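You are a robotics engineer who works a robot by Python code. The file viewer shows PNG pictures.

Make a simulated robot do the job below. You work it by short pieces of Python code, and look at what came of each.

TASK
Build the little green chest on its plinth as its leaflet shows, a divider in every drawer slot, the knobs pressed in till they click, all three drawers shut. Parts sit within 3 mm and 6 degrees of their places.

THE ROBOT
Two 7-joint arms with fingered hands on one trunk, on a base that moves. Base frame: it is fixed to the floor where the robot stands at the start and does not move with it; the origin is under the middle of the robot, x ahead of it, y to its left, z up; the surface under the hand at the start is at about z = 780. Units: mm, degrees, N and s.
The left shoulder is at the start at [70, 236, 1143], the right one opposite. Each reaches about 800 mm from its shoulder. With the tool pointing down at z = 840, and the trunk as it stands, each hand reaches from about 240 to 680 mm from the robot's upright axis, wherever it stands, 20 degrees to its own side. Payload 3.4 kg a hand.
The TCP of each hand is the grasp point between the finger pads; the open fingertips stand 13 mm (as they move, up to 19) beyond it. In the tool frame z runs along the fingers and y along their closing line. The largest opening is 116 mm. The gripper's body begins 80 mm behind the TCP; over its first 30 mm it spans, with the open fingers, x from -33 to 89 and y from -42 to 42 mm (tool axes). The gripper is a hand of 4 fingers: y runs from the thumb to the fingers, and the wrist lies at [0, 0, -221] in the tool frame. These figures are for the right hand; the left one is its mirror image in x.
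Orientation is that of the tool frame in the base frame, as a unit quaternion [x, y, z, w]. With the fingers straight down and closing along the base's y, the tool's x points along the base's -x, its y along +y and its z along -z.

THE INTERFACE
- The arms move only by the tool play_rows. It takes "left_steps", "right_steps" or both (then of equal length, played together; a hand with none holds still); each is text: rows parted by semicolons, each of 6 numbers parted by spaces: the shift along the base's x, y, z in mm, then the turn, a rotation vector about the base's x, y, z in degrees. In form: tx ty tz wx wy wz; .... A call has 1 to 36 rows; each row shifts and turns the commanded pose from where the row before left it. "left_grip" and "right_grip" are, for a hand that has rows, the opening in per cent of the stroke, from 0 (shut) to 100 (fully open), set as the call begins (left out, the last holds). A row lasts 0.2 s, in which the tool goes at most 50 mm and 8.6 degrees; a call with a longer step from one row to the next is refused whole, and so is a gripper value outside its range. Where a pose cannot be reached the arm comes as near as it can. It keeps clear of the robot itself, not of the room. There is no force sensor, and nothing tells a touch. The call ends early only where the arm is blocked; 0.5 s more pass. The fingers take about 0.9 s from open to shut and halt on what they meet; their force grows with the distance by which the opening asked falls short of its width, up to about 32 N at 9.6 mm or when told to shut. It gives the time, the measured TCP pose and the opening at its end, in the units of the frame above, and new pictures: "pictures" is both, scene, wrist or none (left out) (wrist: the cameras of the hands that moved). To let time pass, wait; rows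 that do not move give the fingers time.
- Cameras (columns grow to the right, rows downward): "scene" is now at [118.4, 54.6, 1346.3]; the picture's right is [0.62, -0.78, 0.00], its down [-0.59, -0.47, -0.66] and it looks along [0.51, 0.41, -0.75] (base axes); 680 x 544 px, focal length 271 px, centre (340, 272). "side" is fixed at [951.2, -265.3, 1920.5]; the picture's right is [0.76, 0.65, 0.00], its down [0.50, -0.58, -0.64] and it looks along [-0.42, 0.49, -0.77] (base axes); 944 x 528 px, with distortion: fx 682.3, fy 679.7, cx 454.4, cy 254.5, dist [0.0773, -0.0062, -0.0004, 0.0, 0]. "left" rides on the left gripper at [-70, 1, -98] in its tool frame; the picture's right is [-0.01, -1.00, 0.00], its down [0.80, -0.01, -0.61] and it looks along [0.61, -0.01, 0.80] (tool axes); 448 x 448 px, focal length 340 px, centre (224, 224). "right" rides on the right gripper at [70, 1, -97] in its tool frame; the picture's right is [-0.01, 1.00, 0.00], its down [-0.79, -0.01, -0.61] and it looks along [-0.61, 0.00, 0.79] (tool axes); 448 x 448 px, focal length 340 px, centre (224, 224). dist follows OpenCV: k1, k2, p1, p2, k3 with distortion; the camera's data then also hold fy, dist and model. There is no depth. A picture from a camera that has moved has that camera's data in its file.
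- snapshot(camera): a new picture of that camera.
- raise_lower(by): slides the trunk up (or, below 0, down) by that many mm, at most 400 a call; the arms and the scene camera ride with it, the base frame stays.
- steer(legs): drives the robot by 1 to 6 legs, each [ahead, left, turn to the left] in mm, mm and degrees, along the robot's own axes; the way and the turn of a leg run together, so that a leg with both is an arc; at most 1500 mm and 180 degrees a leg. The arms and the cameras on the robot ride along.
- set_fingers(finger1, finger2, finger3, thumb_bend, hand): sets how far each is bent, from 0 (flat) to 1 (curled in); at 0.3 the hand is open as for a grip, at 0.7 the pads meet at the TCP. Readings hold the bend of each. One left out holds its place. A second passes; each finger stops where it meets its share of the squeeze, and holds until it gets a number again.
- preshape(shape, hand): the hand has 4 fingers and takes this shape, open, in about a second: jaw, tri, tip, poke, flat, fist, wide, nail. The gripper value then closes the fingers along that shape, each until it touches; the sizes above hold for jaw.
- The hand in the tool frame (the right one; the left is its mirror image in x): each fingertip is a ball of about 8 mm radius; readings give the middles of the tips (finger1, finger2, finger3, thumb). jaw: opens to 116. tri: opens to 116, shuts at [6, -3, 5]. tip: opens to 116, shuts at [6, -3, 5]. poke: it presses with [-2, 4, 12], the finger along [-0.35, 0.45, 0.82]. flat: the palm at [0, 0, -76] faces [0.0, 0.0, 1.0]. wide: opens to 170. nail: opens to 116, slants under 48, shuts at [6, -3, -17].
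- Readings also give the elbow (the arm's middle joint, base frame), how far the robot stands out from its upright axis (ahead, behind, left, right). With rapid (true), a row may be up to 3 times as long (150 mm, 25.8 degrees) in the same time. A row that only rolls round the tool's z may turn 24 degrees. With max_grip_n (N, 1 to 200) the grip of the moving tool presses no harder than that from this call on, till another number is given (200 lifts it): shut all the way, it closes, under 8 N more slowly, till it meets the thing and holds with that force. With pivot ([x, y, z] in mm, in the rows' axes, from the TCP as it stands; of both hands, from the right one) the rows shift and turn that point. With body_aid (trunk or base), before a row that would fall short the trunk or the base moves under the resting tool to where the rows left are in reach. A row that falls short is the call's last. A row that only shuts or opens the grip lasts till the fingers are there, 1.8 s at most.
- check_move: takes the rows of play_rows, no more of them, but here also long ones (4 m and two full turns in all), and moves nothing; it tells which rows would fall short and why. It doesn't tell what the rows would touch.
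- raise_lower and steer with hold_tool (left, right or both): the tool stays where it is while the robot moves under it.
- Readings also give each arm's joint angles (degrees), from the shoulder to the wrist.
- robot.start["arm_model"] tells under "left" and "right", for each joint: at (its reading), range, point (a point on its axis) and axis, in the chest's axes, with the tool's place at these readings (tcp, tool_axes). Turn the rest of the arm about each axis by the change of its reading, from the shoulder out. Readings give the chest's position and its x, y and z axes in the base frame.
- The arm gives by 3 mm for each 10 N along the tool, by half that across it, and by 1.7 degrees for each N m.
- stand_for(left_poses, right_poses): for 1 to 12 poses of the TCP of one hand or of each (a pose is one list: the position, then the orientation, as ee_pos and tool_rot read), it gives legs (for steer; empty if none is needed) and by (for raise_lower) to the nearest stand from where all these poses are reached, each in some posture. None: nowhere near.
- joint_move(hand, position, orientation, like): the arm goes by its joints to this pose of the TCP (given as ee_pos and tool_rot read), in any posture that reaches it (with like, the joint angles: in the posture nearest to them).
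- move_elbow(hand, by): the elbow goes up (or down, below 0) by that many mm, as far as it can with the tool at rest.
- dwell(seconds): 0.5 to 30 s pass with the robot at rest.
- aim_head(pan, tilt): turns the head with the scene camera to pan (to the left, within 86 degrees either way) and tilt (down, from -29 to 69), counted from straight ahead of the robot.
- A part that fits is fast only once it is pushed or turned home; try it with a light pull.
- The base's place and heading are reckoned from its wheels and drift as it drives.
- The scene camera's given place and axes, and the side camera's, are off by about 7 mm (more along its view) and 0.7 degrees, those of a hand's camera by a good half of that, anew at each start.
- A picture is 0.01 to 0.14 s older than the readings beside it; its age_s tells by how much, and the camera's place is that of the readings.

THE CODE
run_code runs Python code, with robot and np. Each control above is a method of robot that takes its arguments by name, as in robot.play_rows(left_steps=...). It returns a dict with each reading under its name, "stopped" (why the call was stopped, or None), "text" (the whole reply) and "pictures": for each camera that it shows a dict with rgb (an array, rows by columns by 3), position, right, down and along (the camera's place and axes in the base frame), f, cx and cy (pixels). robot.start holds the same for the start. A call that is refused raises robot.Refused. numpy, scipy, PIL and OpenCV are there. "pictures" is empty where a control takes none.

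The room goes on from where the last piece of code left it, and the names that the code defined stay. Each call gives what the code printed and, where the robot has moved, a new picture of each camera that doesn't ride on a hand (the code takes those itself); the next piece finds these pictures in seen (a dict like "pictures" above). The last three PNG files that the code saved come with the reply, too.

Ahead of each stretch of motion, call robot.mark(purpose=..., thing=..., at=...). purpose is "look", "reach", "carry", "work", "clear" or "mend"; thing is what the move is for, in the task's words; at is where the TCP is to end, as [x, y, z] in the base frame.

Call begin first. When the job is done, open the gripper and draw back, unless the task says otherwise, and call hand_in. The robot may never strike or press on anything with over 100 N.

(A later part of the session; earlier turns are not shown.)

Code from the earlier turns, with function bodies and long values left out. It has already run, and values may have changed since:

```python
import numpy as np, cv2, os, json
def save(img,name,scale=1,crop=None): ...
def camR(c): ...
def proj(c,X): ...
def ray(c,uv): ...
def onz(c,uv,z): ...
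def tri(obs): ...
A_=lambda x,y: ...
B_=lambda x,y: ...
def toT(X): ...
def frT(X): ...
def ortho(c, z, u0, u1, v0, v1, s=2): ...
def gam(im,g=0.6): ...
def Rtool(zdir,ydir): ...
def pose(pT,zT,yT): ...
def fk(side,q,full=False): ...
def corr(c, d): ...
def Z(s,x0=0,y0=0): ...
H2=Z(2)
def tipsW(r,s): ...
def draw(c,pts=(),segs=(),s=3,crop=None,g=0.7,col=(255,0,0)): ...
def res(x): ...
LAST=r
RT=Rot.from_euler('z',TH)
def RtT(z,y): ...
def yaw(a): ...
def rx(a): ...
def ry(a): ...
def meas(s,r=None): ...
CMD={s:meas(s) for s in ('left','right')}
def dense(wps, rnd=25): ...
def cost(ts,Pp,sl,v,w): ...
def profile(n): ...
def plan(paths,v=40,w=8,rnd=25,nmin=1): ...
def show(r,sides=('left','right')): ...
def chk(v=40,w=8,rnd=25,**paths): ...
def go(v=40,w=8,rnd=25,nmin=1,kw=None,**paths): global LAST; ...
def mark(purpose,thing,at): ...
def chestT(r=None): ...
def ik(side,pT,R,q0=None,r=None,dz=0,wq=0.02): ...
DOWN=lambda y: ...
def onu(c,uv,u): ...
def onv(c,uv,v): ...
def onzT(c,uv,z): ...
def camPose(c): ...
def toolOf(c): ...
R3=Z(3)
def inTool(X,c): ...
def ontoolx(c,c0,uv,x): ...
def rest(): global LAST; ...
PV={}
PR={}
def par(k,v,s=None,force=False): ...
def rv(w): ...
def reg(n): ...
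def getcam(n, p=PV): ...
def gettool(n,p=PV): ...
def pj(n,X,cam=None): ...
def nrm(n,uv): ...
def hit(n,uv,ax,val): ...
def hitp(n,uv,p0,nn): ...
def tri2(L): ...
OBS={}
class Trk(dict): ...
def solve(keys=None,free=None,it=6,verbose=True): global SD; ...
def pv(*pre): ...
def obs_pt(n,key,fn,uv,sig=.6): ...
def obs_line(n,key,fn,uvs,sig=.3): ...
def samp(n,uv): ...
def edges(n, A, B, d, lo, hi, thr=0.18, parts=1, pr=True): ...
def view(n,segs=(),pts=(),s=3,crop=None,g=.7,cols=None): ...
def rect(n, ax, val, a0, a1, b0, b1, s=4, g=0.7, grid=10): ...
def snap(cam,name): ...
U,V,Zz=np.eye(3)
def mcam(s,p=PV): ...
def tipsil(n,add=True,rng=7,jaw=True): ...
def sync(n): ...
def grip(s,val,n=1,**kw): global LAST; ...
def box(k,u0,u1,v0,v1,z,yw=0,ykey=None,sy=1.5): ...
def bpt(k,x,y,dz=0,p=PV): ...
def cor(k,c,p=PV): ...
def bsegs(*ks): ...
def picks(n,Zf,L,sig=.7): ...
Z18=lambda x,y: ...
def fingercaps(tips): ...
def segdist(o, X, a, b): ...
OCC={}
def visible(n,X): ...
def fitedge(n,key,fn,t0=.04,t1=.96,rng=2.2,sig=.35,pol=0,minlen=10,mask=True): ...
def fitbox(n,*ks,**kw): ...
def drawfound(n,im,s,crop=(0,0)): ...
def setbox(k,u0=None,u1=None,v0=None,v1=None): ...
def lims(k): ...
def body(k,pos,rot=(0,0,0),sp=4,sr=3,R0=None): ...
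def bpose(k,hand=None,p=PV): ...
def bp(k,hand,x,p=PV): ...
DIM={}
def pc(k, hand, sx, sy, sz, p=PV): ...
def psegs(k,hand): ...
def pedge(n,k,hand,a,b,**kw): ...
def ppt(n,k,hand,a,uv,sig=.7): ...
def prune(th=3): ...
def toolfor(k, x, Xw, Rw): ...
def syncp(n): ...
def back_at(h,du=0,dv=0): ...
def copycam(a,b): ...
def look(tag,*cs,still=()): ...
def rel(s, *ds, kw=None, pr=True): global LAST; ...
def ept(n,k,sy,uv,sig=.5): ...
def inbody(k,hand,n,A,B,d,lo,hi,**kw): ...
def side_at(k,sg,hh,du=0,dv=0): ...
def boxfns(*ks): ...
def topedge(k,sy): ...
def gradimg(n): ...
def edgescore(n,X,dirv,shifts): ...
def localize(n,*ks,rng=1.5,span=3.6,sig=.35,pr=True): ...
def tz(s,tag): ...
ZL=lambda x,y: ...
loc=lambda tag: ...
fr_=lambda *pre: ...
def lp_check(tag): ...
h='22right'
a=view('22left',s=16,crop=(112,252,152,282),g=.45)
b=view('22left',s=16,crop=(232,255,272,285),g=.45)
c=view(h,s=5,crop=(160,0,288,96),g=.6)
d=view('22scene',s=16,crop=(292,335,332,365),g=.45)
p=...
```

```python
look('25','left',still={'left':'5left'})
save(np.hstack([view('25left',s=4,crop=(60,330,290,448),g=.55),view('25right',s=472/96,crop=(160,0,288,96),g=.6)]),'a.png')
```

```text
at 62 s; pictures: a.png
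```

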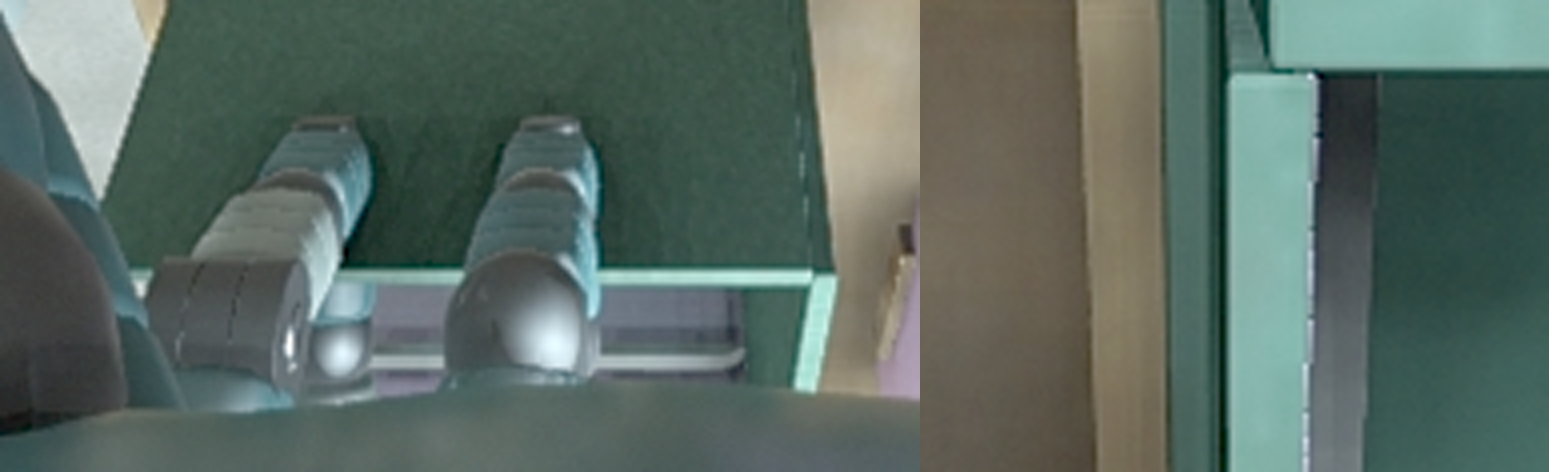

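```python
print('lower ledge on held right panel (offset = height above its foot)')
for n,hh in (('14left','14right'),('15left','15right')):
    inbody('rp',hh,n,[40,-9.1,PV['SP.H']],[-30,-9.1,PV['SP.H']],[0,0,-1],30,62,thr=.15)
print('upper ledge, right panel standing (z)')
o=edges('25left',[585,77.7,0],[612,77.4,0],Zz,860,895,thr=.12)
print('18left');o=edges('18left',[530,78.2,0],[600,77.4,0],Zz,825,895,thr=.12)
print('yellow right face (z)');o=edges('5right',bpt('yel',-40,-PV['yel.b'])*[1,1,0],bpt('yel',30,-PV['yel.b'])*[1,1,0],Zz,778,822,thr=.15)
o=edges('2right',bpt('yel',-10,-PV['yel.b'])*[1,1,0],bpt('yel',40,-PV['yel.b'])*[1,1,0],Zz,778,822,thr=.15)
print('red back face');o=edges('5left',bpt('red',PV['red.a'],-50)*[1,1,0],bpt('red',PV['red.a'],50)*[1,1,0],Zz,778,822,thr=.15)
print('purple front');o=edges('5left',bpt('pur',-PV['pur.a'],-50)*[1,1,0],bpt('pur',-PV['pur.a'],30)*[1,1,0],Zz,778,822,thr=.15)
print('plinth left');o=edges('5left',bpt('out',-62,PV['out.b'])*[1,1,0],bpt('out',-57,PV['out.b'])*[1,1,0],Zz,778,810,thr=.15)
pv('yel','pur','red','mat.z','lid')
save(np.hstack([view('18left',s=5,crop=(120,340,280,440),g=.55),view('5left',s=2.5,crop=(235,0,448,200),g=.55)]),'a.png')
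```

```text
lower ledge on held right panel (offset = height above its foot)
14left [567.3  79.1 812.2] 43.41(-1.3) 45.42(+4.1) 49.57(-5.6) 51.97(+1.8)
15left [569.5  77.4 806.5] 38.59(-0.7) 40.89(-1.4) 44.02(-0.7) 45.99(+3.9) 50.27(-4.2) 52.95(+1.6)
upper ledge, right panel standing (z)
25left [598.5  77.6   0. ] 869.41(-1.6) 876.07(+6.6) 879.41(-6.5) 881.39(+1.3)
18left
18left [565.   77.8   0. ] 831.55(-1.4) 837.24(+3.6) 841.77(-4.5) 843.74(+1.9) 869.58(-1.7) 873.36(+1.1) 876.17(+5.2) 879.41(-7.3) 881.31(+2.0) 884.42(-1.1)
yellow right face (z)
5right [786.5 129.7   0. ] 787.71(+1.3) 814.52(-2.3) 816.59(+4.5) 820.46(-0.7)
2right [806.5 129.5   0. ] 787.21(+1.3) 792.57(-0.7) 815.04(-2.5) 816.53(+4.3) 820.58(-1.5)
red back face
5left [545.5 -24.    0. ] 788.29(-0.7) 789.92(+2.1) 792.06(-3.9) 814.71(+4.4) 817.06(+4.4)
purple front
5left [618.2 369.1   0. ] 784.69(+0.3) 789.58(+0.2) 817.32(+0.7)
plinth left
5left [509.5 230.3   0. ] 788.74(-4.1) 791.09(+0.9) 793.63(+1.3) 801.69(-0.9) 804.12(+5.2) 809.66(-1.4)
yel.u=792.21  yel.v=202.38  yel.a=56.38  yel.b=72.77  yel.z=817.31  yel.y=-0.57
pur.u=674.05  pur.v=378.29  pur.a=55.75  pur.b=72.24  pur.z=817.33  pur.y=-0.85
red.u=539.53  red.v=-78.92  red.a=55.21  red.b=71.81  red.z=814.73  red.y=83.84
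mat.z=787.71
lid.u=800.64  lid.v=367.22  lid.a=65.80  lid.b=84.99  lid.z=803.35  lid.y=-0.50
at 62 s; pictures: a.png
```

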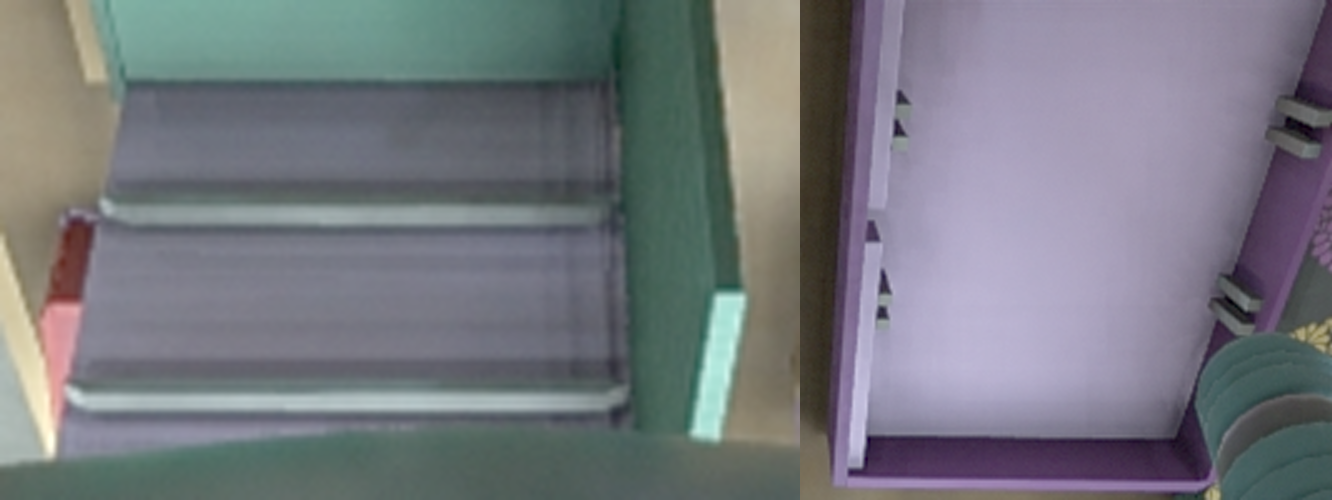

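```python
LB=yaw(-.7)*DOWN([-1,0,0])
def pz(p,R): return [float(x) for x in frT(p)]+[float(x) for x in (RT*R).as_quat()]
sync('25left')
LP=ry(-4)*LB
print(LP.as_matrix()[:,2])
chk(left=[([624,378,860],LP),([400,300,850],LP),([398,146,826],LP)])
# shelf: hand level, pointing forward-left at 45 deg, camera on the outer/back side
for yy in (1,-1):
    RH=RtT([1,1,0],[0,0,yy]);print(yy,'camera side',RH.as_matrix()[:,0])
    for dz in (0,170):
        for p in ([400,105,842],[480,105,842]):
            best=[]
            for q0 in ([0,60,0,110,0,60,0],[-30,60,-40,110,60,60,0],[-30,60,-40,110,-60,-60,0],[20,30,-60,110,90,60,-90]):
                q,e,el=ik('right',p,RH,q0,dz=dz);best.append((round(e,1),np.round(q).tolist(),np.round(el).tolist()))
            print(dz,p,sorted(best)[0])
for dz in (0,120,170,220):
    print(dz,ik('left',[398,146,826],LP,dz=dz),ik('left',[624,378,808],LP,dz=dz)[:2])
```

```text
[ 0.07  0.   -1.  ]
14 rows: left hand would fall short: row 7, 8, 9, 10, 11, 12, 13, 14 (row 7: joint 4 at its end (1 is at the shoulder); short by 14.0 mm and 0.0 degrees; the last pose is in reach with the trunk moved by 100.0 mm; with body_aid the robot looks for a place from which the rows are in reach)
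left fingertips at the last pose, as now bent (base frame): [[240.0, 283.0, 817.0], [254.0, 248.0, 817.0], [376.0, 299.0, 826.0], [361.0, 334.0, 827.0]]
1 camera side [-0.71  0.71  0.  ]
0 [400, 105, 842] (np.float64(0.0), [-63.0, 47.0, -34.0, 128.0, 25.0, 40.0, -33.0], [168.0, -279.0, 1030.0])
0 [480, 105, 842] (np.float64(0.0), [-58.0, 37.0, -21.0, 129.0, 9.0, 26.0, -9.0], [154.0, -249.0, 1001.0])
170 [400, 105, 842] (np.float64(0.0), [-43.0, 23.0, -34.0, 82.0, 2.0, 55.0, -9.0], [166.0, -184.0, 1106.0])
170 [480, 105, 842] (np.float64(0.0), [-34.0, 25.0, -33.0, 83.0, 3.0, 48.0, -2.0], [201.0, -187.0, 1086.0])
-1 camera side [ 0.71 -0.71  0.  ]
0 [400, 105, 842] (np.float64(0.0), [-37.0, 61.0, -64.0, 128.0, -129.0, -52.0, -54.0], [255.0, -307.0, 1009.0])
0 [480, 105, 842] (np.float64(0.0), [-62.0, 28.0, -16.0, 129.0, -14.0, 27.0, -169.0], [124.0, -218.0, 1001.0])
170 [400, 105, 842] (np.float64(0.0), [-51.0, -1.0, -4.0, 82.0, -42.0, 64.0, -163.0], [117.0, -88.0, 1117.0])
170 [480, 105, 842] (np.float64(0.0), [-42.0, 1.0, -4.0, 83.0, -43.0, 56.0, -155.0], [150.0, -92.0, 1089.0])
0 (array([-63.  , 144.  ,  49.57, 141.  , -79.6 ,  36.52,  80.13]), np.float64(124.55450323301336), array([ 453.41,  564.24, 1231.76])) (array([-63.  , 144.  ,  37.1 , 113.76, -86.2 ,  45.49,  60.01]), np.float64(7.795262477778173))
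120 (array([ -63.  ,  144.  ,   28.88,  141.  , -102.05,   19.81,   84.71]), np.float64(178.86974698675098), array([ 451.44,  570.52, 1343.8 ])) (array([ -63.  ,  144.  ,   19.38,  116.51, -103.13,   20.42,   70.  ]), np.float64(83.10860639546574))
170 (array([ -63.  ,  144.  ,   23.17,  141.  , -114.29,   16.39,   92.16]), np.float64(209.12631575872732), array([ 450.43,  572.49, 1392.  ])) (array([ -63.  ,  144.  ,   14.97,  116.88, -110.74,   15.38,   75.83]), np.float64(123.0961589094018))
220 (array([ -63.  ,  144.  ,   18.73,  141.  , -126.74,   14.62,  100.99]), np.float64(243.13607473810586), array([ 449.51,  574.08, 1440.73])) (array([ -63.  ,  144.  ,   11.7 ,  117.09, -118.16,   12.29,   81.95]), np.float64(165.7089759862864))
at 62 s; pictures: scene, side
```

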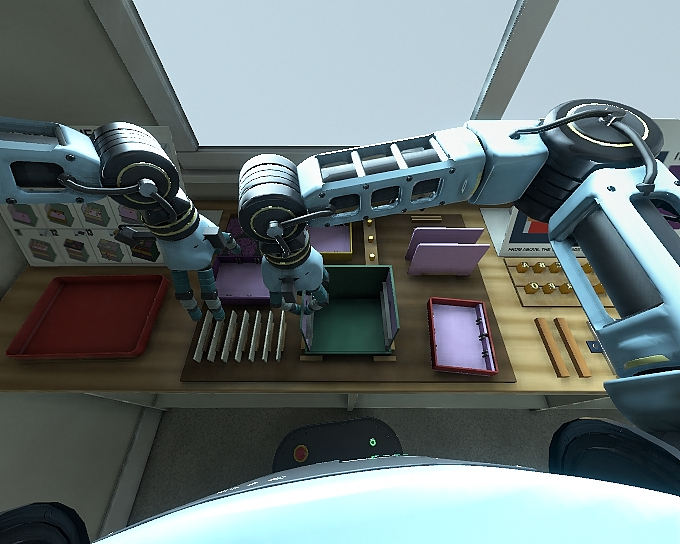

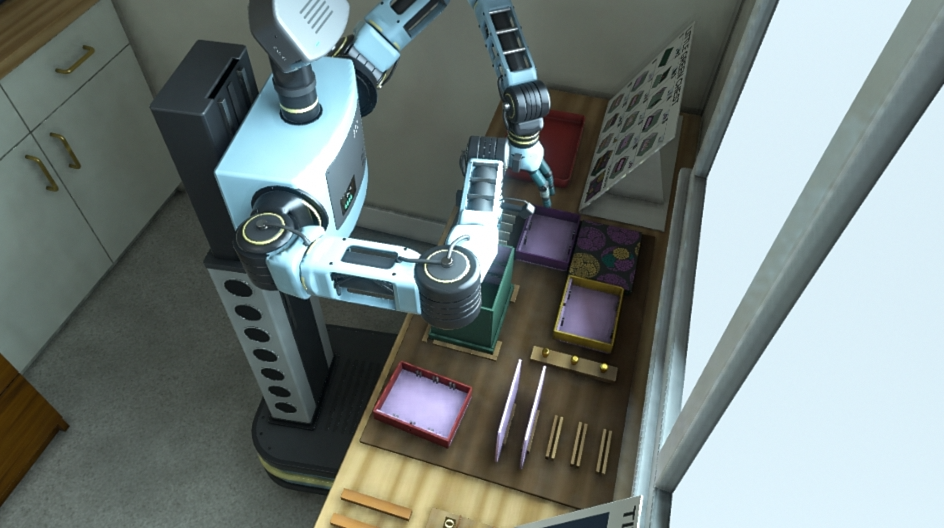

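```python
def jpath(side,q0,q1,dz=0,n=9):
    o,A=chestT();o=o+[0,0,dz]
    for t in np.linspace(0,1,n):
        X,Q,pts,_=fk(side,np.array(q0)*(1-t)+np.array(q1)*t,True);print(np.round(toT(A@X+o)),'z axis',toT(A@Q[:,2]),'elbow',np.round(toT(A@pts[3]+o)))
qn=[100,40,-95,100,-85,90,50]
for p in ([624,378,900],[624,378,808],[398,146,826],[398,146,865],[540,281,808]):
    for dz in (120,170): print(p,dz,*ik('left',p,LP,qn,dz=dz))
q1=ik('left',[610,385,930],LP,qn,dz=150)[0];print(q1)
jpath('left',LAST['left_joint angles'],q1,150)
```

```text
[624, 378, 900] 120 [  82.5    47.78 -106.85  109.27 -106.35   68.58   58.21] 0.008934575476563879 [ 432.92  603.12 1227.23]
[624, 378, 900] 170 [  77.02   44.66 -109.    103.57 -110.68   63.24   58.37] 0.009927939842714527 [ 438.94  592.65 1255.03]
[624, 378, 808] 120 [  72.3    41.47 -110.31   97.48 -113.51   58.76   58.08] 0.010563621442365773 [ 443.46  581.12 1184.88]
[624, 378, 808] 170 [  66.58   36.93 -111.37   88.56 -115.66   53.35   56.95] 0.011012898940378267 [ 447.56  563.52 1209.19]
[398, 146, 826] 120 [  57.17    6.99 -114.01  116.28 -135.48   84.45  112.09] 0.02142272396369254 [ 476.65  430.35 1103.23]
[398, 146, 826] 170 [  51.17    7.13 -116.4   107.92 -141.24   79.45  108.75] 0.021904214922901837 [ 458.1   429.35 1129.87]
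[398, 146, 865] 120 [  62.37    6.26 -111.46  121.75 -129.74   87.48  114.94] 0.021116742280990527 [ 491.13  428.05 1125.2 ]
[398, 146, 865] 170 [  55.8     7.1  -114.61  114.57 -136.89   83.45  111.33] 0.02151856676428846 [ 472.56  430.54 1147.7 ]
[540, 281, 808] 120 [  67.05   33.22 -110.94  110.99 -126.51   67.24   82.09] 0.01701899927951429 [ 458.37  549.12 1157.69]
[540, 281, 808] 170 [  61.16   30.   -112.16  102.13 -130.52   62.29   80.77] 0.017928691993163867 [ 453.69  534.82 1181.9 ]
[  82.51   50.69 -107.45  112.71 -107.64   68.53   58.96]
[ 595.  371. 1082.] z axis [ 0. -0. -1.] elbow [ 409.  574. 1435.]
[ 609.  493. 1101.] z axis [ 0.09  0.07 -0.99] elbow [ 342.  612. 1439.]
[ 590.  575. 1096.] z axis [ 0.13  0.07 -0.99] elbow [ 284.  642. 1413.]
[ 568.  606. 1062.] z axis [ 0.15 -0.01 -0.99] elbow [ 248.  661. 1367.]
[ 562.  586. 1015.] z axis [ 0.14 -0.12 -0.98] elbow [ 242.  671. 1311.]
[572. 530. 974.] z axis [ 0.12 -0.21 -0.97] elbow [ 265.  670. 1262.]
[586. 461. 948.] z axis [ 0.07 -0.25 -0.97] elbow [ 311.  659. 1233.]
[597. 405. 935.] z axis [ 0.04 -0.18 -0.98] elbow [ 368.  640. 1231.]
[610. 385. 930.] z axis [ 0.07  0.   -1.  ] elbow [ 422.  612. 1258.]
at 62 s; pictures: none, as the robot has not moved
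```

```python
mark('clear','side panel (left)',[563,223,1075])
r=rel('right',(1.5*-1,-.8,4),(0,0,0),(0,0,0),(0,0,5),kw=dict(right_grip=15),pr=False)
def trunk(by,hold=None):
    global LAST
    r=robot.raise_lower(by=by,**({'hold_tool':hold} if hold else {}));LAST=r
    for s in CMD:
        if hold not in (s,'both'): CMD[s]=(CMD[s][0]+[0,0,by],CMD[s][1])
    show(r);return r
r=trunk(150)
mark('reach','purple drawer',[622,397,806])
tgt=([614,392,925],LP)
r=robot.joint_move(hand='left',position=pz(*tgt)[:3],orientation=pz(*tgt)[3:],like=[float(x) for x in q1]);LAST=r;CMD['left']=(np.array(tgt[0],float),LP);show(r)
RO=yaw(-42)*DOWN([-1,0,0])
chk(right=[([505,-25,940],RO)])
chk(left=[([622,397,806],LP),([622,397,865],LP),([420,300,865],LP),([396,164,826],LP)])
```

```text
left T [ 597.43  372.14 1079.1 ] err [-1.04 -0.57 -1.68] rot err [-0.12  0.02 -0.02] w 116.0 q [-45.4, 141.0, 42.0, 119.4, -65.9, 61.8, 52.7] elbow [ 411.68  573.9  1436.9 ]
right T [ 562.72  223.94 1072.9 ] err [-0.47  0.45  1.49] rot err [-0.24  0.42 -0.04] w 19.9 q [95.4, 13.6, -94.4, 107.1, -85.5, 86.9, 9.4] elbow [ 583.49  -75.54 1317.5 ]
t 65.5 stopped None chest z 1293.2
left T [613.58 391.08 924.6 ] err [-0.42 -0.92 -0.4 ] rot err [-0.22 -0.1   0.23] w 116.0 q [80.4, 51.7, -105.5, 112.4, -108.7, 68.9, 57.9] elbow [ 414.99  617.8  1253.4 ]
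right T [ 561.92  222.86 1073.1 ] err [-1.26 -0.62  1.69] rot err [-0.26  0.3  -0.04] w 19.9 q [95.7, 13.6, -94.1, 107.1, -85.2, 87.1, 9.5] elbow [ 584.12  -74.84 1316.4 ]
t 69.7 stopped None chest z 1290.9
19 rows: every row is in reach
right fingertips at the last pose, as now bent (base frame): [[450.0, 164.0, 938.0], [463.0, 200.0, 938.0], [494.0, 189.0, 938.0], [482.0, 153.0, 938.0]]
15 rows: every row is in reach
left fingertips at the last pose, as now bent (base frame): [[230.0, 300.0, 816.0], [245.0, 265.0, 816.0], [367.0, 316.0, 825.0], [352.0, 351.0, 826.0]]
at 70 s; pictures: scene, side
```

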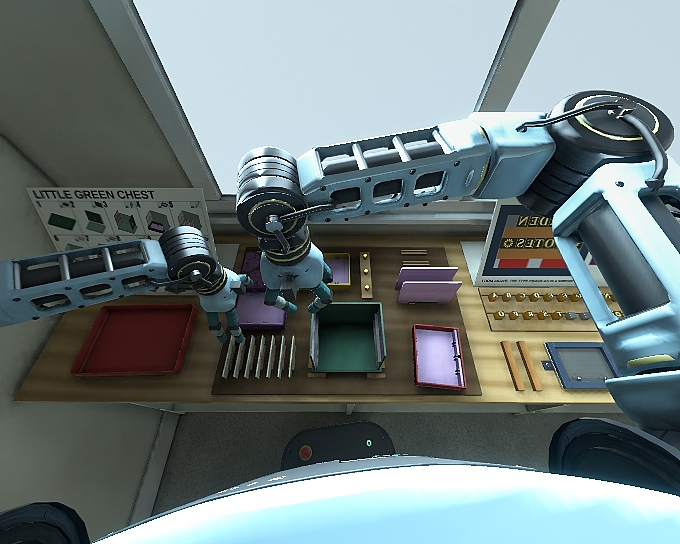

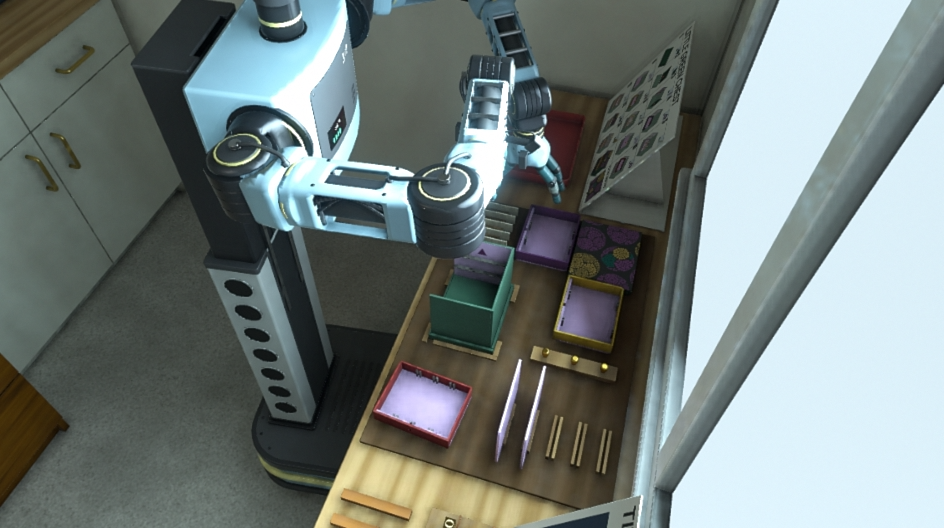

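```python
look('26','left','scene','side');h='26left';OCC[h]=[(505,628,66,224,800,926)]
localize(h,'pur','jig:l','out:l','yel:l')
a=rect(h,'z',817.3,300,455,610,740,s=6);b=rect('5left',  'z',817.3,300,455,610,660,s=6)
save(np.vstack([a,b]),'a.png')
save(np.hstack([view(h,s=6,crop=(200,0,290,190),g=.55),view('5left',s=6,crop=(240,0,300,190),g=.55),view('5left',s=6,crop=(390,0,448,190),g=.55)]),'b.png')
```

```text
26left ['pur:f', 'pur:b', 'pur:r', 'jig:l', 'out:l'] rms 0.34 shift [0.75 0.47 0.1 ] [615.04 392.01 924.85]
at 70 s; pictures: a.png, b.png
```

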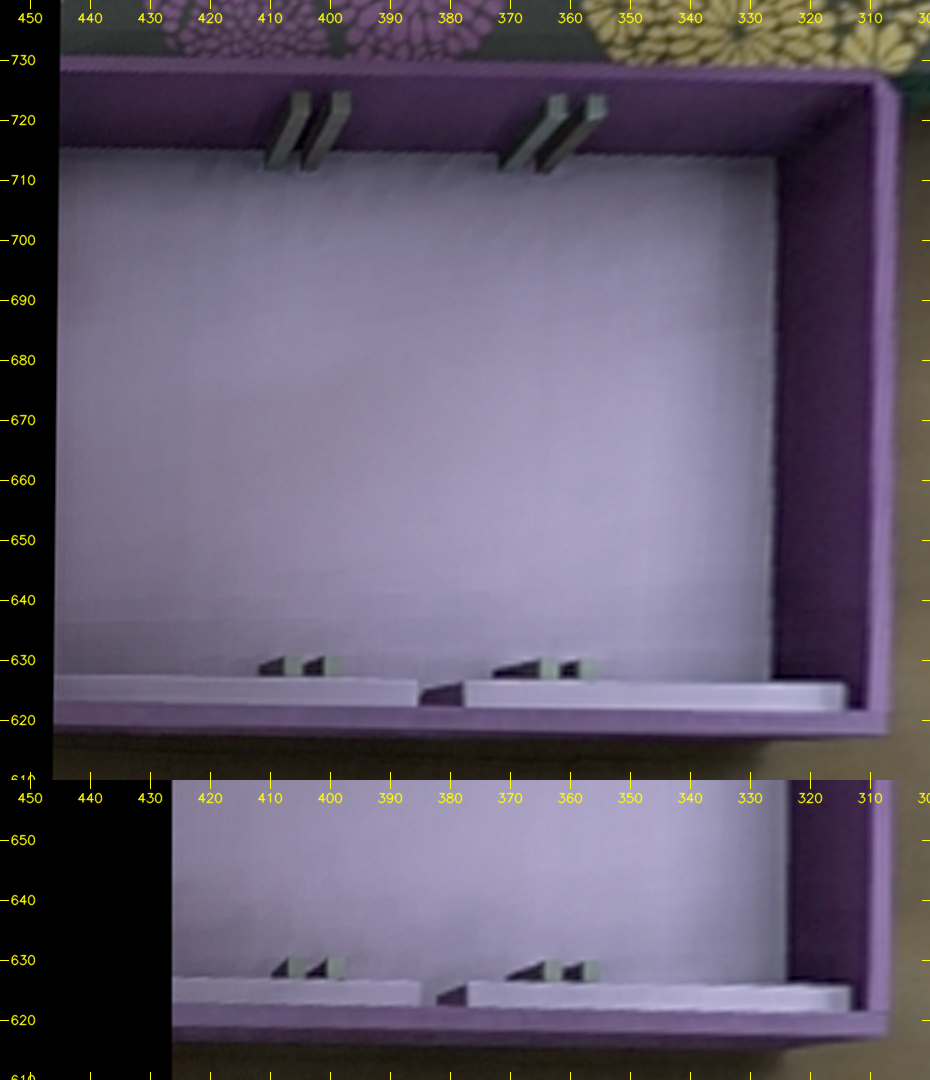

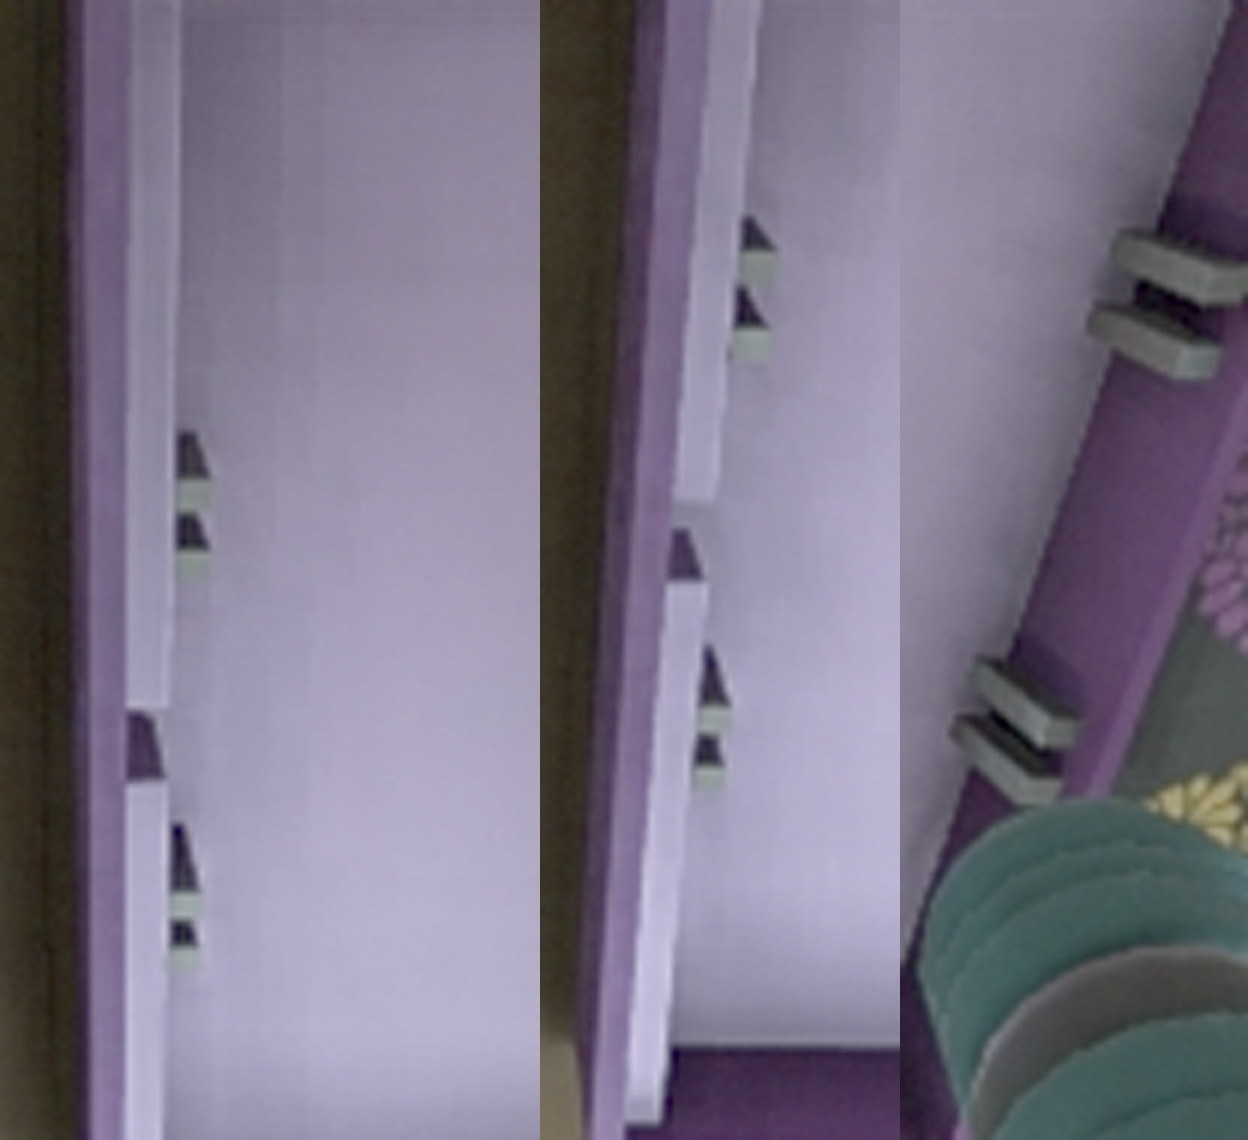

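```python
par('pur.s',22,3);par('rib.dz',-5,3);par('rib.p',3.4,1);par('rib.f',10.2,1);par('rib.b',4.7,1)
def ribpt(k,end,slot,side,p=PV):
    return bpt(k,(-p[k+'.a']+p['rib.f']) if end<0 else (p[k+'.a']-p['rib.b']),slot+side*p['rib.p'],p['rib.dz'],p)
for n,Zf,end,L in [('26left',Z(6,200,0),-1,[(193,493),(192,563),(185,907),(183,958)]),('5left',Z(6,240-90,0),-1,[(757,267),(750,344),(714,718),(709,777)]),('5left',Z(6,390-150,0),1,[(1225,285),(1193,358),(1053,728)])]:
    for (sl,sd),uv in zip([(1,1),(1,-1),(-1,1),(-1,-1)],L): obs_pt(n,f'rib{end}{sl}{sd}',lambda p,end=end,sl=sl,sd=sd:ribpt('pur',end,sl*p['pur.s'],sd,p),Zf(*uv),.4)
# dividers
for i in range(1,8):
    box(f'd{i}',492.5,593,434.5-25.7*(i-1)-1.5,434.5-25.7*(i-1)+1.5,812,yw=-.66,sy=.5);PR[f'd{i}.b']=(1.5,.1)
OBS[('c','d')]=lambda p:np.array([[p[f'd{i}.z']-p['d7.z'],p[f'd{i}.a']-p['d7.a'],p[f'd{i}.b']-p['d7.b']] for i in range(1,7)]).ravel()/.05
def dend(n,i,sx,uv,sig=.6): obs_pt(n,f'd{i}.e{sx}',lambda p:bpt(f'd{i}',sx*p[f'd{i}.a'],0,0,p),uv,sig)
for i,(a,b) in zip(range(2,8),[((102,96),(642,105)),((144,242),(643,249)),((180,367),(643,373)),((212,476),(643,480)),((240,571),(644,575)),((264,654),(644,657))]): dend('5left',i,-1,R3(*a));dend('5left',i,1,R3(*b))
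for i,(a,b) in zip((7,6,5,4),[((None),(232,70)),((153,331),(153,74)),((94,333),(78,76)),((36,333),(5,75))]):
    if a: dend('19right',i,-1,Z(1.8)(*a),1)
    dend('19right',i,1,Z(1.8)(*b),1)
dend('0left',1,-1,H2(181,230),1);dend('0left',1,1,H2(53,36),1);dend('0left',7,-1,H2(443,110),1)
solve(verbose=False)
for it in range(2):
    for n in ('5left','26left','19right'): fitbox(n,*[f'd{i}:lr' for i in range(1,8)],rng=1.3)
    solve(verbose=it)
pv('rib','pur','d1','d2','d3','d4','d5','d6','d7')
print('divider foot z');o=edges('5left',bpt('d5',-48,1.5)*[1,1,0],bpt('d5',-36,1.5)*[1,1,0],Zz,780,815,thr=.1);o=edges('5left',bpt('d7',-48,1.5)*[1,1,0],bpt('d7',-36,1.5)*[1,1,0],Zz,780,815,thr=.1)
print('drawer wall, floor');o=edges('26left',bpt('pur',-30,-72),bpt('pur',30,-72),V,-3,8);o=edges('26left',bpt('pur',55,-12),bpt('pur',55,12),U,-6,3)
o=edges('26left',bpt('pur',-30,-PV['pur.b']+3)*[1,1,0],bpt('pur',30,-PV['pur.b']+3)*[1,1,0],Zz,785,800);o=edges('26left',bpt('pur',PV['pur.a']-3,-10)*[1,1,0],bpt('pur',PV['pur.a']-3,10)*[1,1,0],Zz,785,800)
```

```text
rms 8.98 n 541 bad: [(('2right', 'lid.fl'), [-3.0, 0.3]), (('0side', 'red.fr'), [-0.3, -3.1]), (('13right', 'rp(-1, 0, 0)'), [-4.1, -9.0]), (('13scene', 'rp(-1, 0, 1)'), [21.7, 1.9]), (('13right', 'rp.rear'), [-1.5, 70.9]), (('13right', 'rp.ledge'), [1.3, -212.6]), (('13left', 'rp(1, -1, 1)(-1, -1, 1)'), [3.9, 1.0]), (('19left', 'lp(1, -1, 1)(-1, -1, 1)'), [-3.2, 0.4]), (('19right', 'lp.ledge'), [41.2, -172.3]), (('20right', 'flo:f'), [3.2, 3.3]), (('22right', 'lp.ledge'), [19.5, -147.6]), (('19right', 'd6.e-1'), [33.3, -0.1]), (('19right', 'd5.e-1'), [32.9, -0.6]), (('19right', 'd4.e-1'), [31.9, -0.4]), (('19right', 'd4.e1'), [-4.6, -0.4])]
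rib.dz=-7.07±0.65  rib.p=3.35±0.07  rib.f=10.96±0.14  rib.b=4.05±0.41
pur.u=674.05±0.23  pur.v=377.77±0.27  pur.a=55.76±0.10  pur.b=72.39±0.18  pur.z=817.38±0.33  pur.y=-0.82±0.06  pur.s=22.09±0.11
d1.u=541.71±0.94  d1.v=435.87±0.30  d1.a=49.91±0.14  d1.b=1.60±0.04  d1.z=812.67±0.36  d1.y=-0.83±0.18
d2.u=544.09±0.35  d2.v=409.97±0.26  d2.a=49.92±0.14  d2.b=1.59±0.04  d2.z=812.67±0.36  d2.y=-0.80±0.11
d3.u=543.77±0.36  d3.v=384.14±0.25  d3.a=49.92±0.14  d3.b=1.61±0.04  d3.z=812.70±0.36  d3.y=-0.86±0.12
d4.u=543.20±0.34  d4.v=358.29±0.24  d4.a=49.91±0.14  d4.b=1.62±0.04  d4.z=812.69±0.36  d4.y=-0.79±0.14
d5.u=542.73±0.35  d5.v=332.36±0.24  d5.a=49.91±0.14  d5.b=1.62±0.04  d5.z=812.68±0.36  d5.y=-0.75±0.14
d6.u=542.59±0.35  d6.v=306.38±0.24  d6.a=49.91±0.14  d6.b=1.62±0.04  d6.z=812.67±0.36  d6.y=-0.79±0.16
d7.u=542.25±0.35  d7.v=280.43±0.25  d7.a=49.91±0.13  d7.b=1.61±0.03  d7.z=812.67±0.36  d7.y=-0.84±0.18
divider foot z
5left [500.8 334.4   0. ] 788.33(+1.6) 812.40(+5.2) 814.71(-0.5)
5left [500.3 282.5   0. ] 789.16(+0.7) 809.75(-0.7) 812.33(+6.6) 814.40(-0.7)
drawer wall, floor
26left [673.  305.8 817.4] -0.42(+3.2) 2.97(-5.4)
26left [729.  377.  817.4] -1.73(+2.5) 0.72(-2.6) 2.50(+0.9)
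26left [673.1 308.4   0. ] 792.04(-3.9)
26left [726.8 377.    0. ] 788.98(-0.5) 793.72(-2.5) 795.78(+0.7)
at 70 s; pictures: none, as the robot has not moved
```

```python
for k in [k for k in OBS if k[1].startswith(('rp','lp','bp')) or (k[0]=='19right' and k[1] in('d6.e-1','d5.e-1','d4.e-1','d4.e1')) or k[0] in('14right','15right','19scene','20right','21right','22right')]: del OBS[k]
solve();prune();solve()
pv('rib','pur','yel','d1','d4','d7','m_left','m_right')
for k in ('flo','rim','out'): print(k,lims(k))
print(gettool('26left')[0])
```

```text
rms 0.69 n 464 bad: [(('5left', 'jig.fl'), [3.4, -0.7]), (('c', 'z1'), [0.5, -0.5, -0.0, -3.5]), (('11scene', 'red:f'), [-3.0, -2.8])]
rms 0.67 n 462 bad: [(('c', 'z1'), [0.5, -0.5, -0.0, -3.5])]
rib.dz=-6.86±0.65  rib.p=3.34±0.07  rib.f=10.95±0.14  rib.b=4.16±0.42
pur.u=674.09±0.24  pur.v=378.11±0.29  pur.a=55.76±0.10  pur.b=72.33±0.19  pur.z=817.37±0.35  pur.y=-0.85±0.06  pur.s=22.04±0.11
yel.u=792.24±0.28  yel.v=202.17±0.31  yel.a=56.31±0.12  yel.b=72.73±0.13  yel.z=817.52±0.41  yel.y=-0.57±0.10
d1.u=541.89±0.96  d1.v=436.03±0.32  d1.a=50.01±0.15  d1.b=1.60±0.04  d1.z=812.15±0.38  d1.y=-0.81±0.18
d4.u=543.28±0.38  d4.v=358.35±0.26  d4.a=50.02±0.15  d4.b=1.62±0.04  d4.z=812.16±0.38  d4.y=-0.74±0.14
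d7.u=542.17±0.37  d7.v=280.60±0.27  d7.a=50.01±0.14  d7.b=1.61±0.03  d7.z=812.15±0.37  d7.y=-0.81±0.18
m_left0=1.89±0.21  m_left1=0.41±0.20  m_left2=0.98±0.23  m_left3=-0.19±0.07  m_left4=-0.13±0.06  m_left5=0.26±0.05
m_right0=0.29±0.15  m_right1=-1.14±0.15  m_right2=0.76±0.23  m_right3=-0.46±0.05  m_right4=-0.15±0.05  m_right5=0.12±0.04
flo [507.31 622.17  71.71 217.66 804.12]
rim [507.31 628.35  65.26 223.41 804.17]
out [502.8  633.17  60.32 229.05 804.07]
[615.01 391.87 924.84]
at 70 s; pictures: none, as the robot has not moved
```

```python
OBS[('c','z1')]=lambda p:np.array([p['rim.z']-p['flo.z'],p['out.z']-p['flo.z'],p['rim.u']-p['rim.a']-p['flo.u']+p['flo.a'],(p['rim.v']-p['flo.v'])/2,p['out.v']-p['flo.v']])/.1
sync('26left')
LP=yaw(PV['pur.y'])*ry(-3)*DOWN([-1,0,0])
G=bpt('pur',-PV['pur.a']+6.1,0,810.3-PV['pur.z']);print(G)
r=go(left=[(G+[0,0,26],LP)],right=[([520,40,1060],yaw(20)*DOWN([-1,0,0])),([505,-25,945],RO)],w=8.4,kw=dict(left_grip=15,right_grip=100))
look('27','left','right','scene');h='27left';OCC[h]=[(505,628,66,224,800,926)]
tipsil(h,rng=4);localize(h,'pur','d2:lr','d3:lr','d4:lr','d5:lr','d7:lr','jig:l')
print(gettool(h)[0]-G)
save(np.hstack([drawfound(h,view(h,s=1.7),1.7,np.zeros(2)),view('27right',s=1.7)]),'a.png')
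```

```text
[624.44 378.85 810.3 ]
18 rows
left T [619.49 384.6  869.2 ] err [-4.94  5.75 32.9 ] rot err [-0.23 -0.59 -0.13] w 16.5 q [74.0, 46.0, -107.2, 103.7, -112.4, 63.3, 57.2] elbow [ 428.46  598.57 1225.8 ]
right T [ 519.45   34.32 1048.8 ] err [ 14.45  59.32 103.8 ] rot err [ 0.39  0.45 55.62] w 115.9 q [95.7, 58.6, -100.7, 144.1, -92.6, 84.0, 78.5] elbow [ 498.99 -271.07 1301.9 ]
t 73.5 stopped None chest z 1292.9
['right hand out of reach, approached as far as the arm can: row 11 (row 11: joint 4 at its end (1 is at the shoulder); short by 12.0 mm and 5.0 degrees)', "left joints allow a turn about the tool's z of: [230.0, -120.0]", "right joints allow a turn about the tool's z of: [90.0, -250.0]"]
27left ['tip0', 'tip1', 'tip2', 'tip3', 'pur:f', 'pur:b', 'pur:r', 'd2:l', 'd2:r', 'd3:l', 'd3:r', 'd5:l', 'd5:r', 'jig:l'] rms 1.04 shift [ 0.3   0.01 -0.63] [620.36 383.39 868.97]
[-4.08  4.55 58.67]
at 73 s; pictures: scene, side, a.png
```

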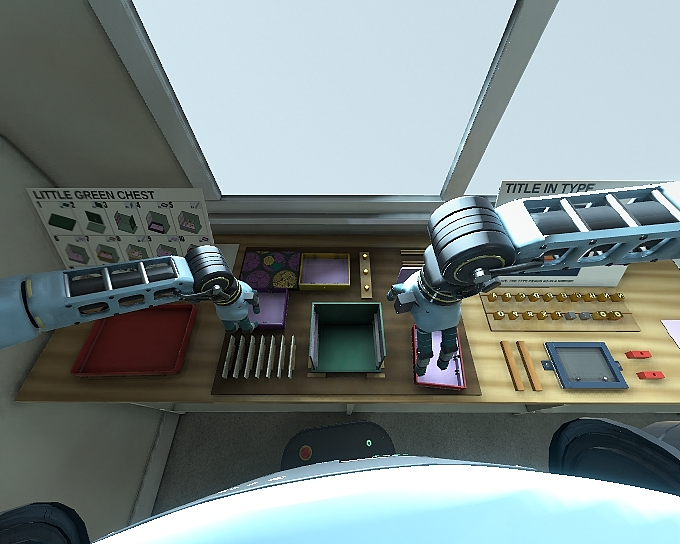

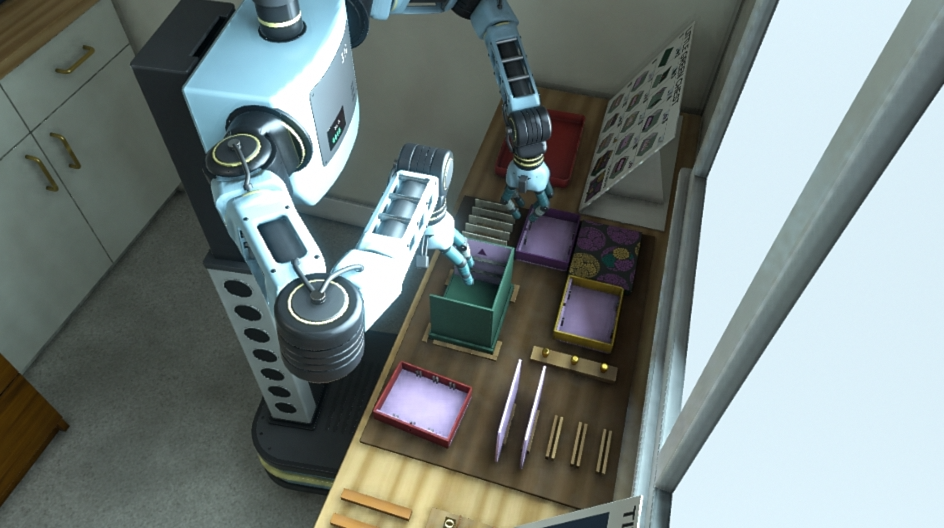

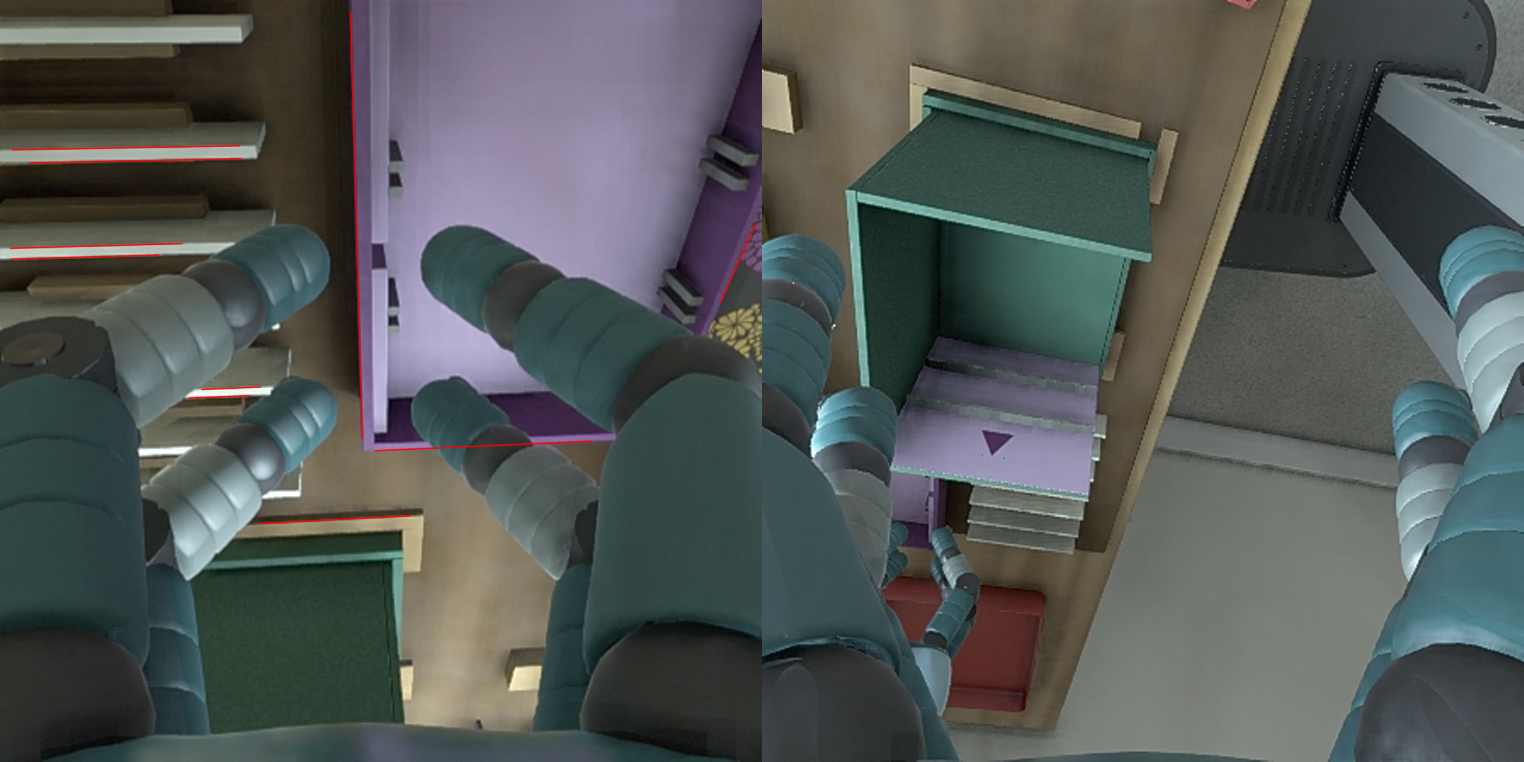

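```python
_go=go
def go(v=40,w=8,rnd=25,nmin=1,kw=None,check=True,**paths):
    out,n,_=plan(paths,v,w,rnd,nmin)
    if check:
        t=robot.check_move(**out)['text']
        if not t.startswith('every row is in reach'): raise RuntimeError(t)
    global LAST
    assert n<=36,n
    r=robot.play_rows(**out,**(kw or {}));LAST=r
    for s,p in paths.items(): CMD[s]=(np.asarray(p[-1][0],float),p[-1][1])
    show(r,paths.keys())
    extra=[l for l in r['text'].split('\n') if not any(l.startswith(k) for k in ('time','left_','right_','left joints','right joints','trunk','robot x','stands','chest','head'))]
    if extra or r['stopped']:
        for s in paths: CMD[s]=meas(s)
        raise RuntimeError(str(extra)+str(r['stopped']))
    return r
def show(r,sides=('left','right')):
    for s in sides:
        p,R=meas(s,r);e=np.degrees((R*CMD[s][1].inv()).as_rotvec())
        print(s,np.round(p,1),'err',np.round(p-CMD[s][0],1),'rot',np.round(e,1),'w',r[s+'_width'],'q',np.round(r[s+'_joint angles']).astype(int),r['stopped'] or '')
sync('27left');sync('27right')
r=go(left=[(G+[0,0,24],LP)],right=[([522,-38,928],RO)],w=8.4)
look('28','left','right','scene');h='28left';OCC[h]=[(505,628,66,224,800,926)]
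localize(h,'pur','d2:lr','d3:lr','d4:lr','d5:lr','d7:lr','jig:l');print(gettool(h)[0]-G)
```

```text
left [623.6 379.2 835. ] err [-0.8  0.4  0.7] rot [ 0.3  0.1 -0.2] w 16.5 q [  70   41 -108   96 -114   60   56] 
right [522.4 -38.7 928. ] err [ 0.4 -0.7  0. ] rot [-0.   0.1 -0.4] w 115.9 q [  78   72 -113  139 -120   71  122] 
28left ['pur:f', 'pur:r', 'd2:l', 'd2:r', 'd3:l', 'd3:r', 'd4:r', 'd5:l', 'd5:r', 'd7:l', 'd7:r', 'jig:l'] rms 0.96 shift [ 0.13 -1.18  0.67] [624.45 377.86 835.24]
[ 0.02 -0.98 24.94]
at 76 s; pictures: scene, side
```

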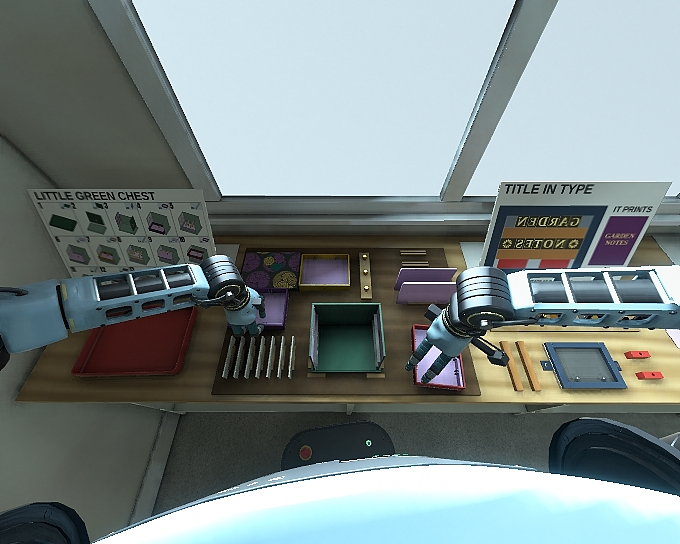

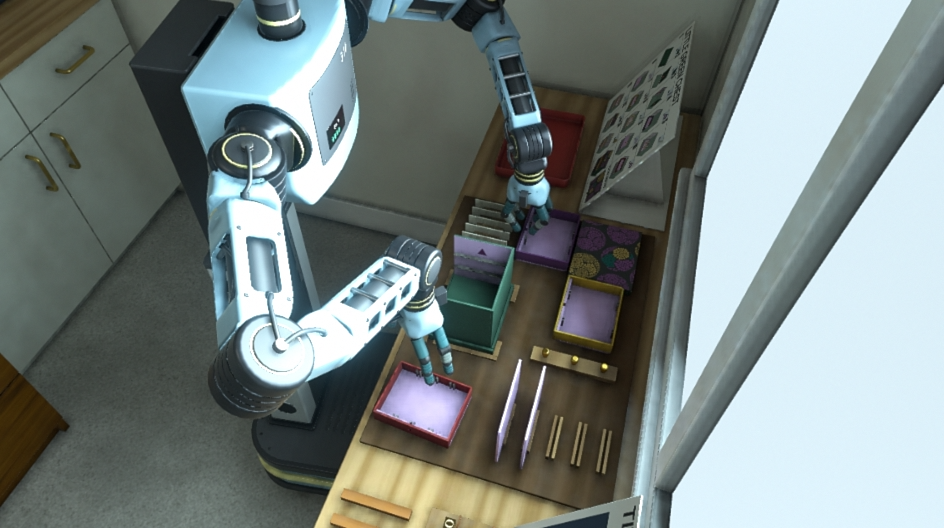

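```python
sync(h)
r=rel('left',(0.2,.4,-8),(0,.3,-10),(0,0,-7))
r=grip('left',0)
look('29','left')
mark('carry','purple drawer',[490,145,827])
r=rel('left',(0,0,5),(0,0,10),(0,0,15),(0,0,10))
look('30','left','side','scene')
save(np.hstack([view('29left',s=1.7),view('30left',s=1.7)]),'a.png')
```

```text
left [623.2 380.1 812.3] err [-1.4  1.6  2.1] rot [ 0.1 -0.1 -0.1] w 16.5 q [  67   40 -108   93 -115   58   56] 
left [623.3 380.1 811.8] err [-1.3  1.5  1.6] rot [ 0.   0.  -0.2] w 10.4 q [  67   40 -108   92 -115   58   56] 
[[-18.7, 12.3, 3.9], [18.3, 10.5, 4.1], [18.8, -10.6, 4.3], [-18.9, -10.1, 3.0]]
left [623.  380.  851.6] err [-1.7  1.5  1.4] rot [-0.  -0.1 -0.1] w 10.2 q [  71   43 -107   99 -113   62   56]
at 80 s; pictures: scene, side, a.png
```

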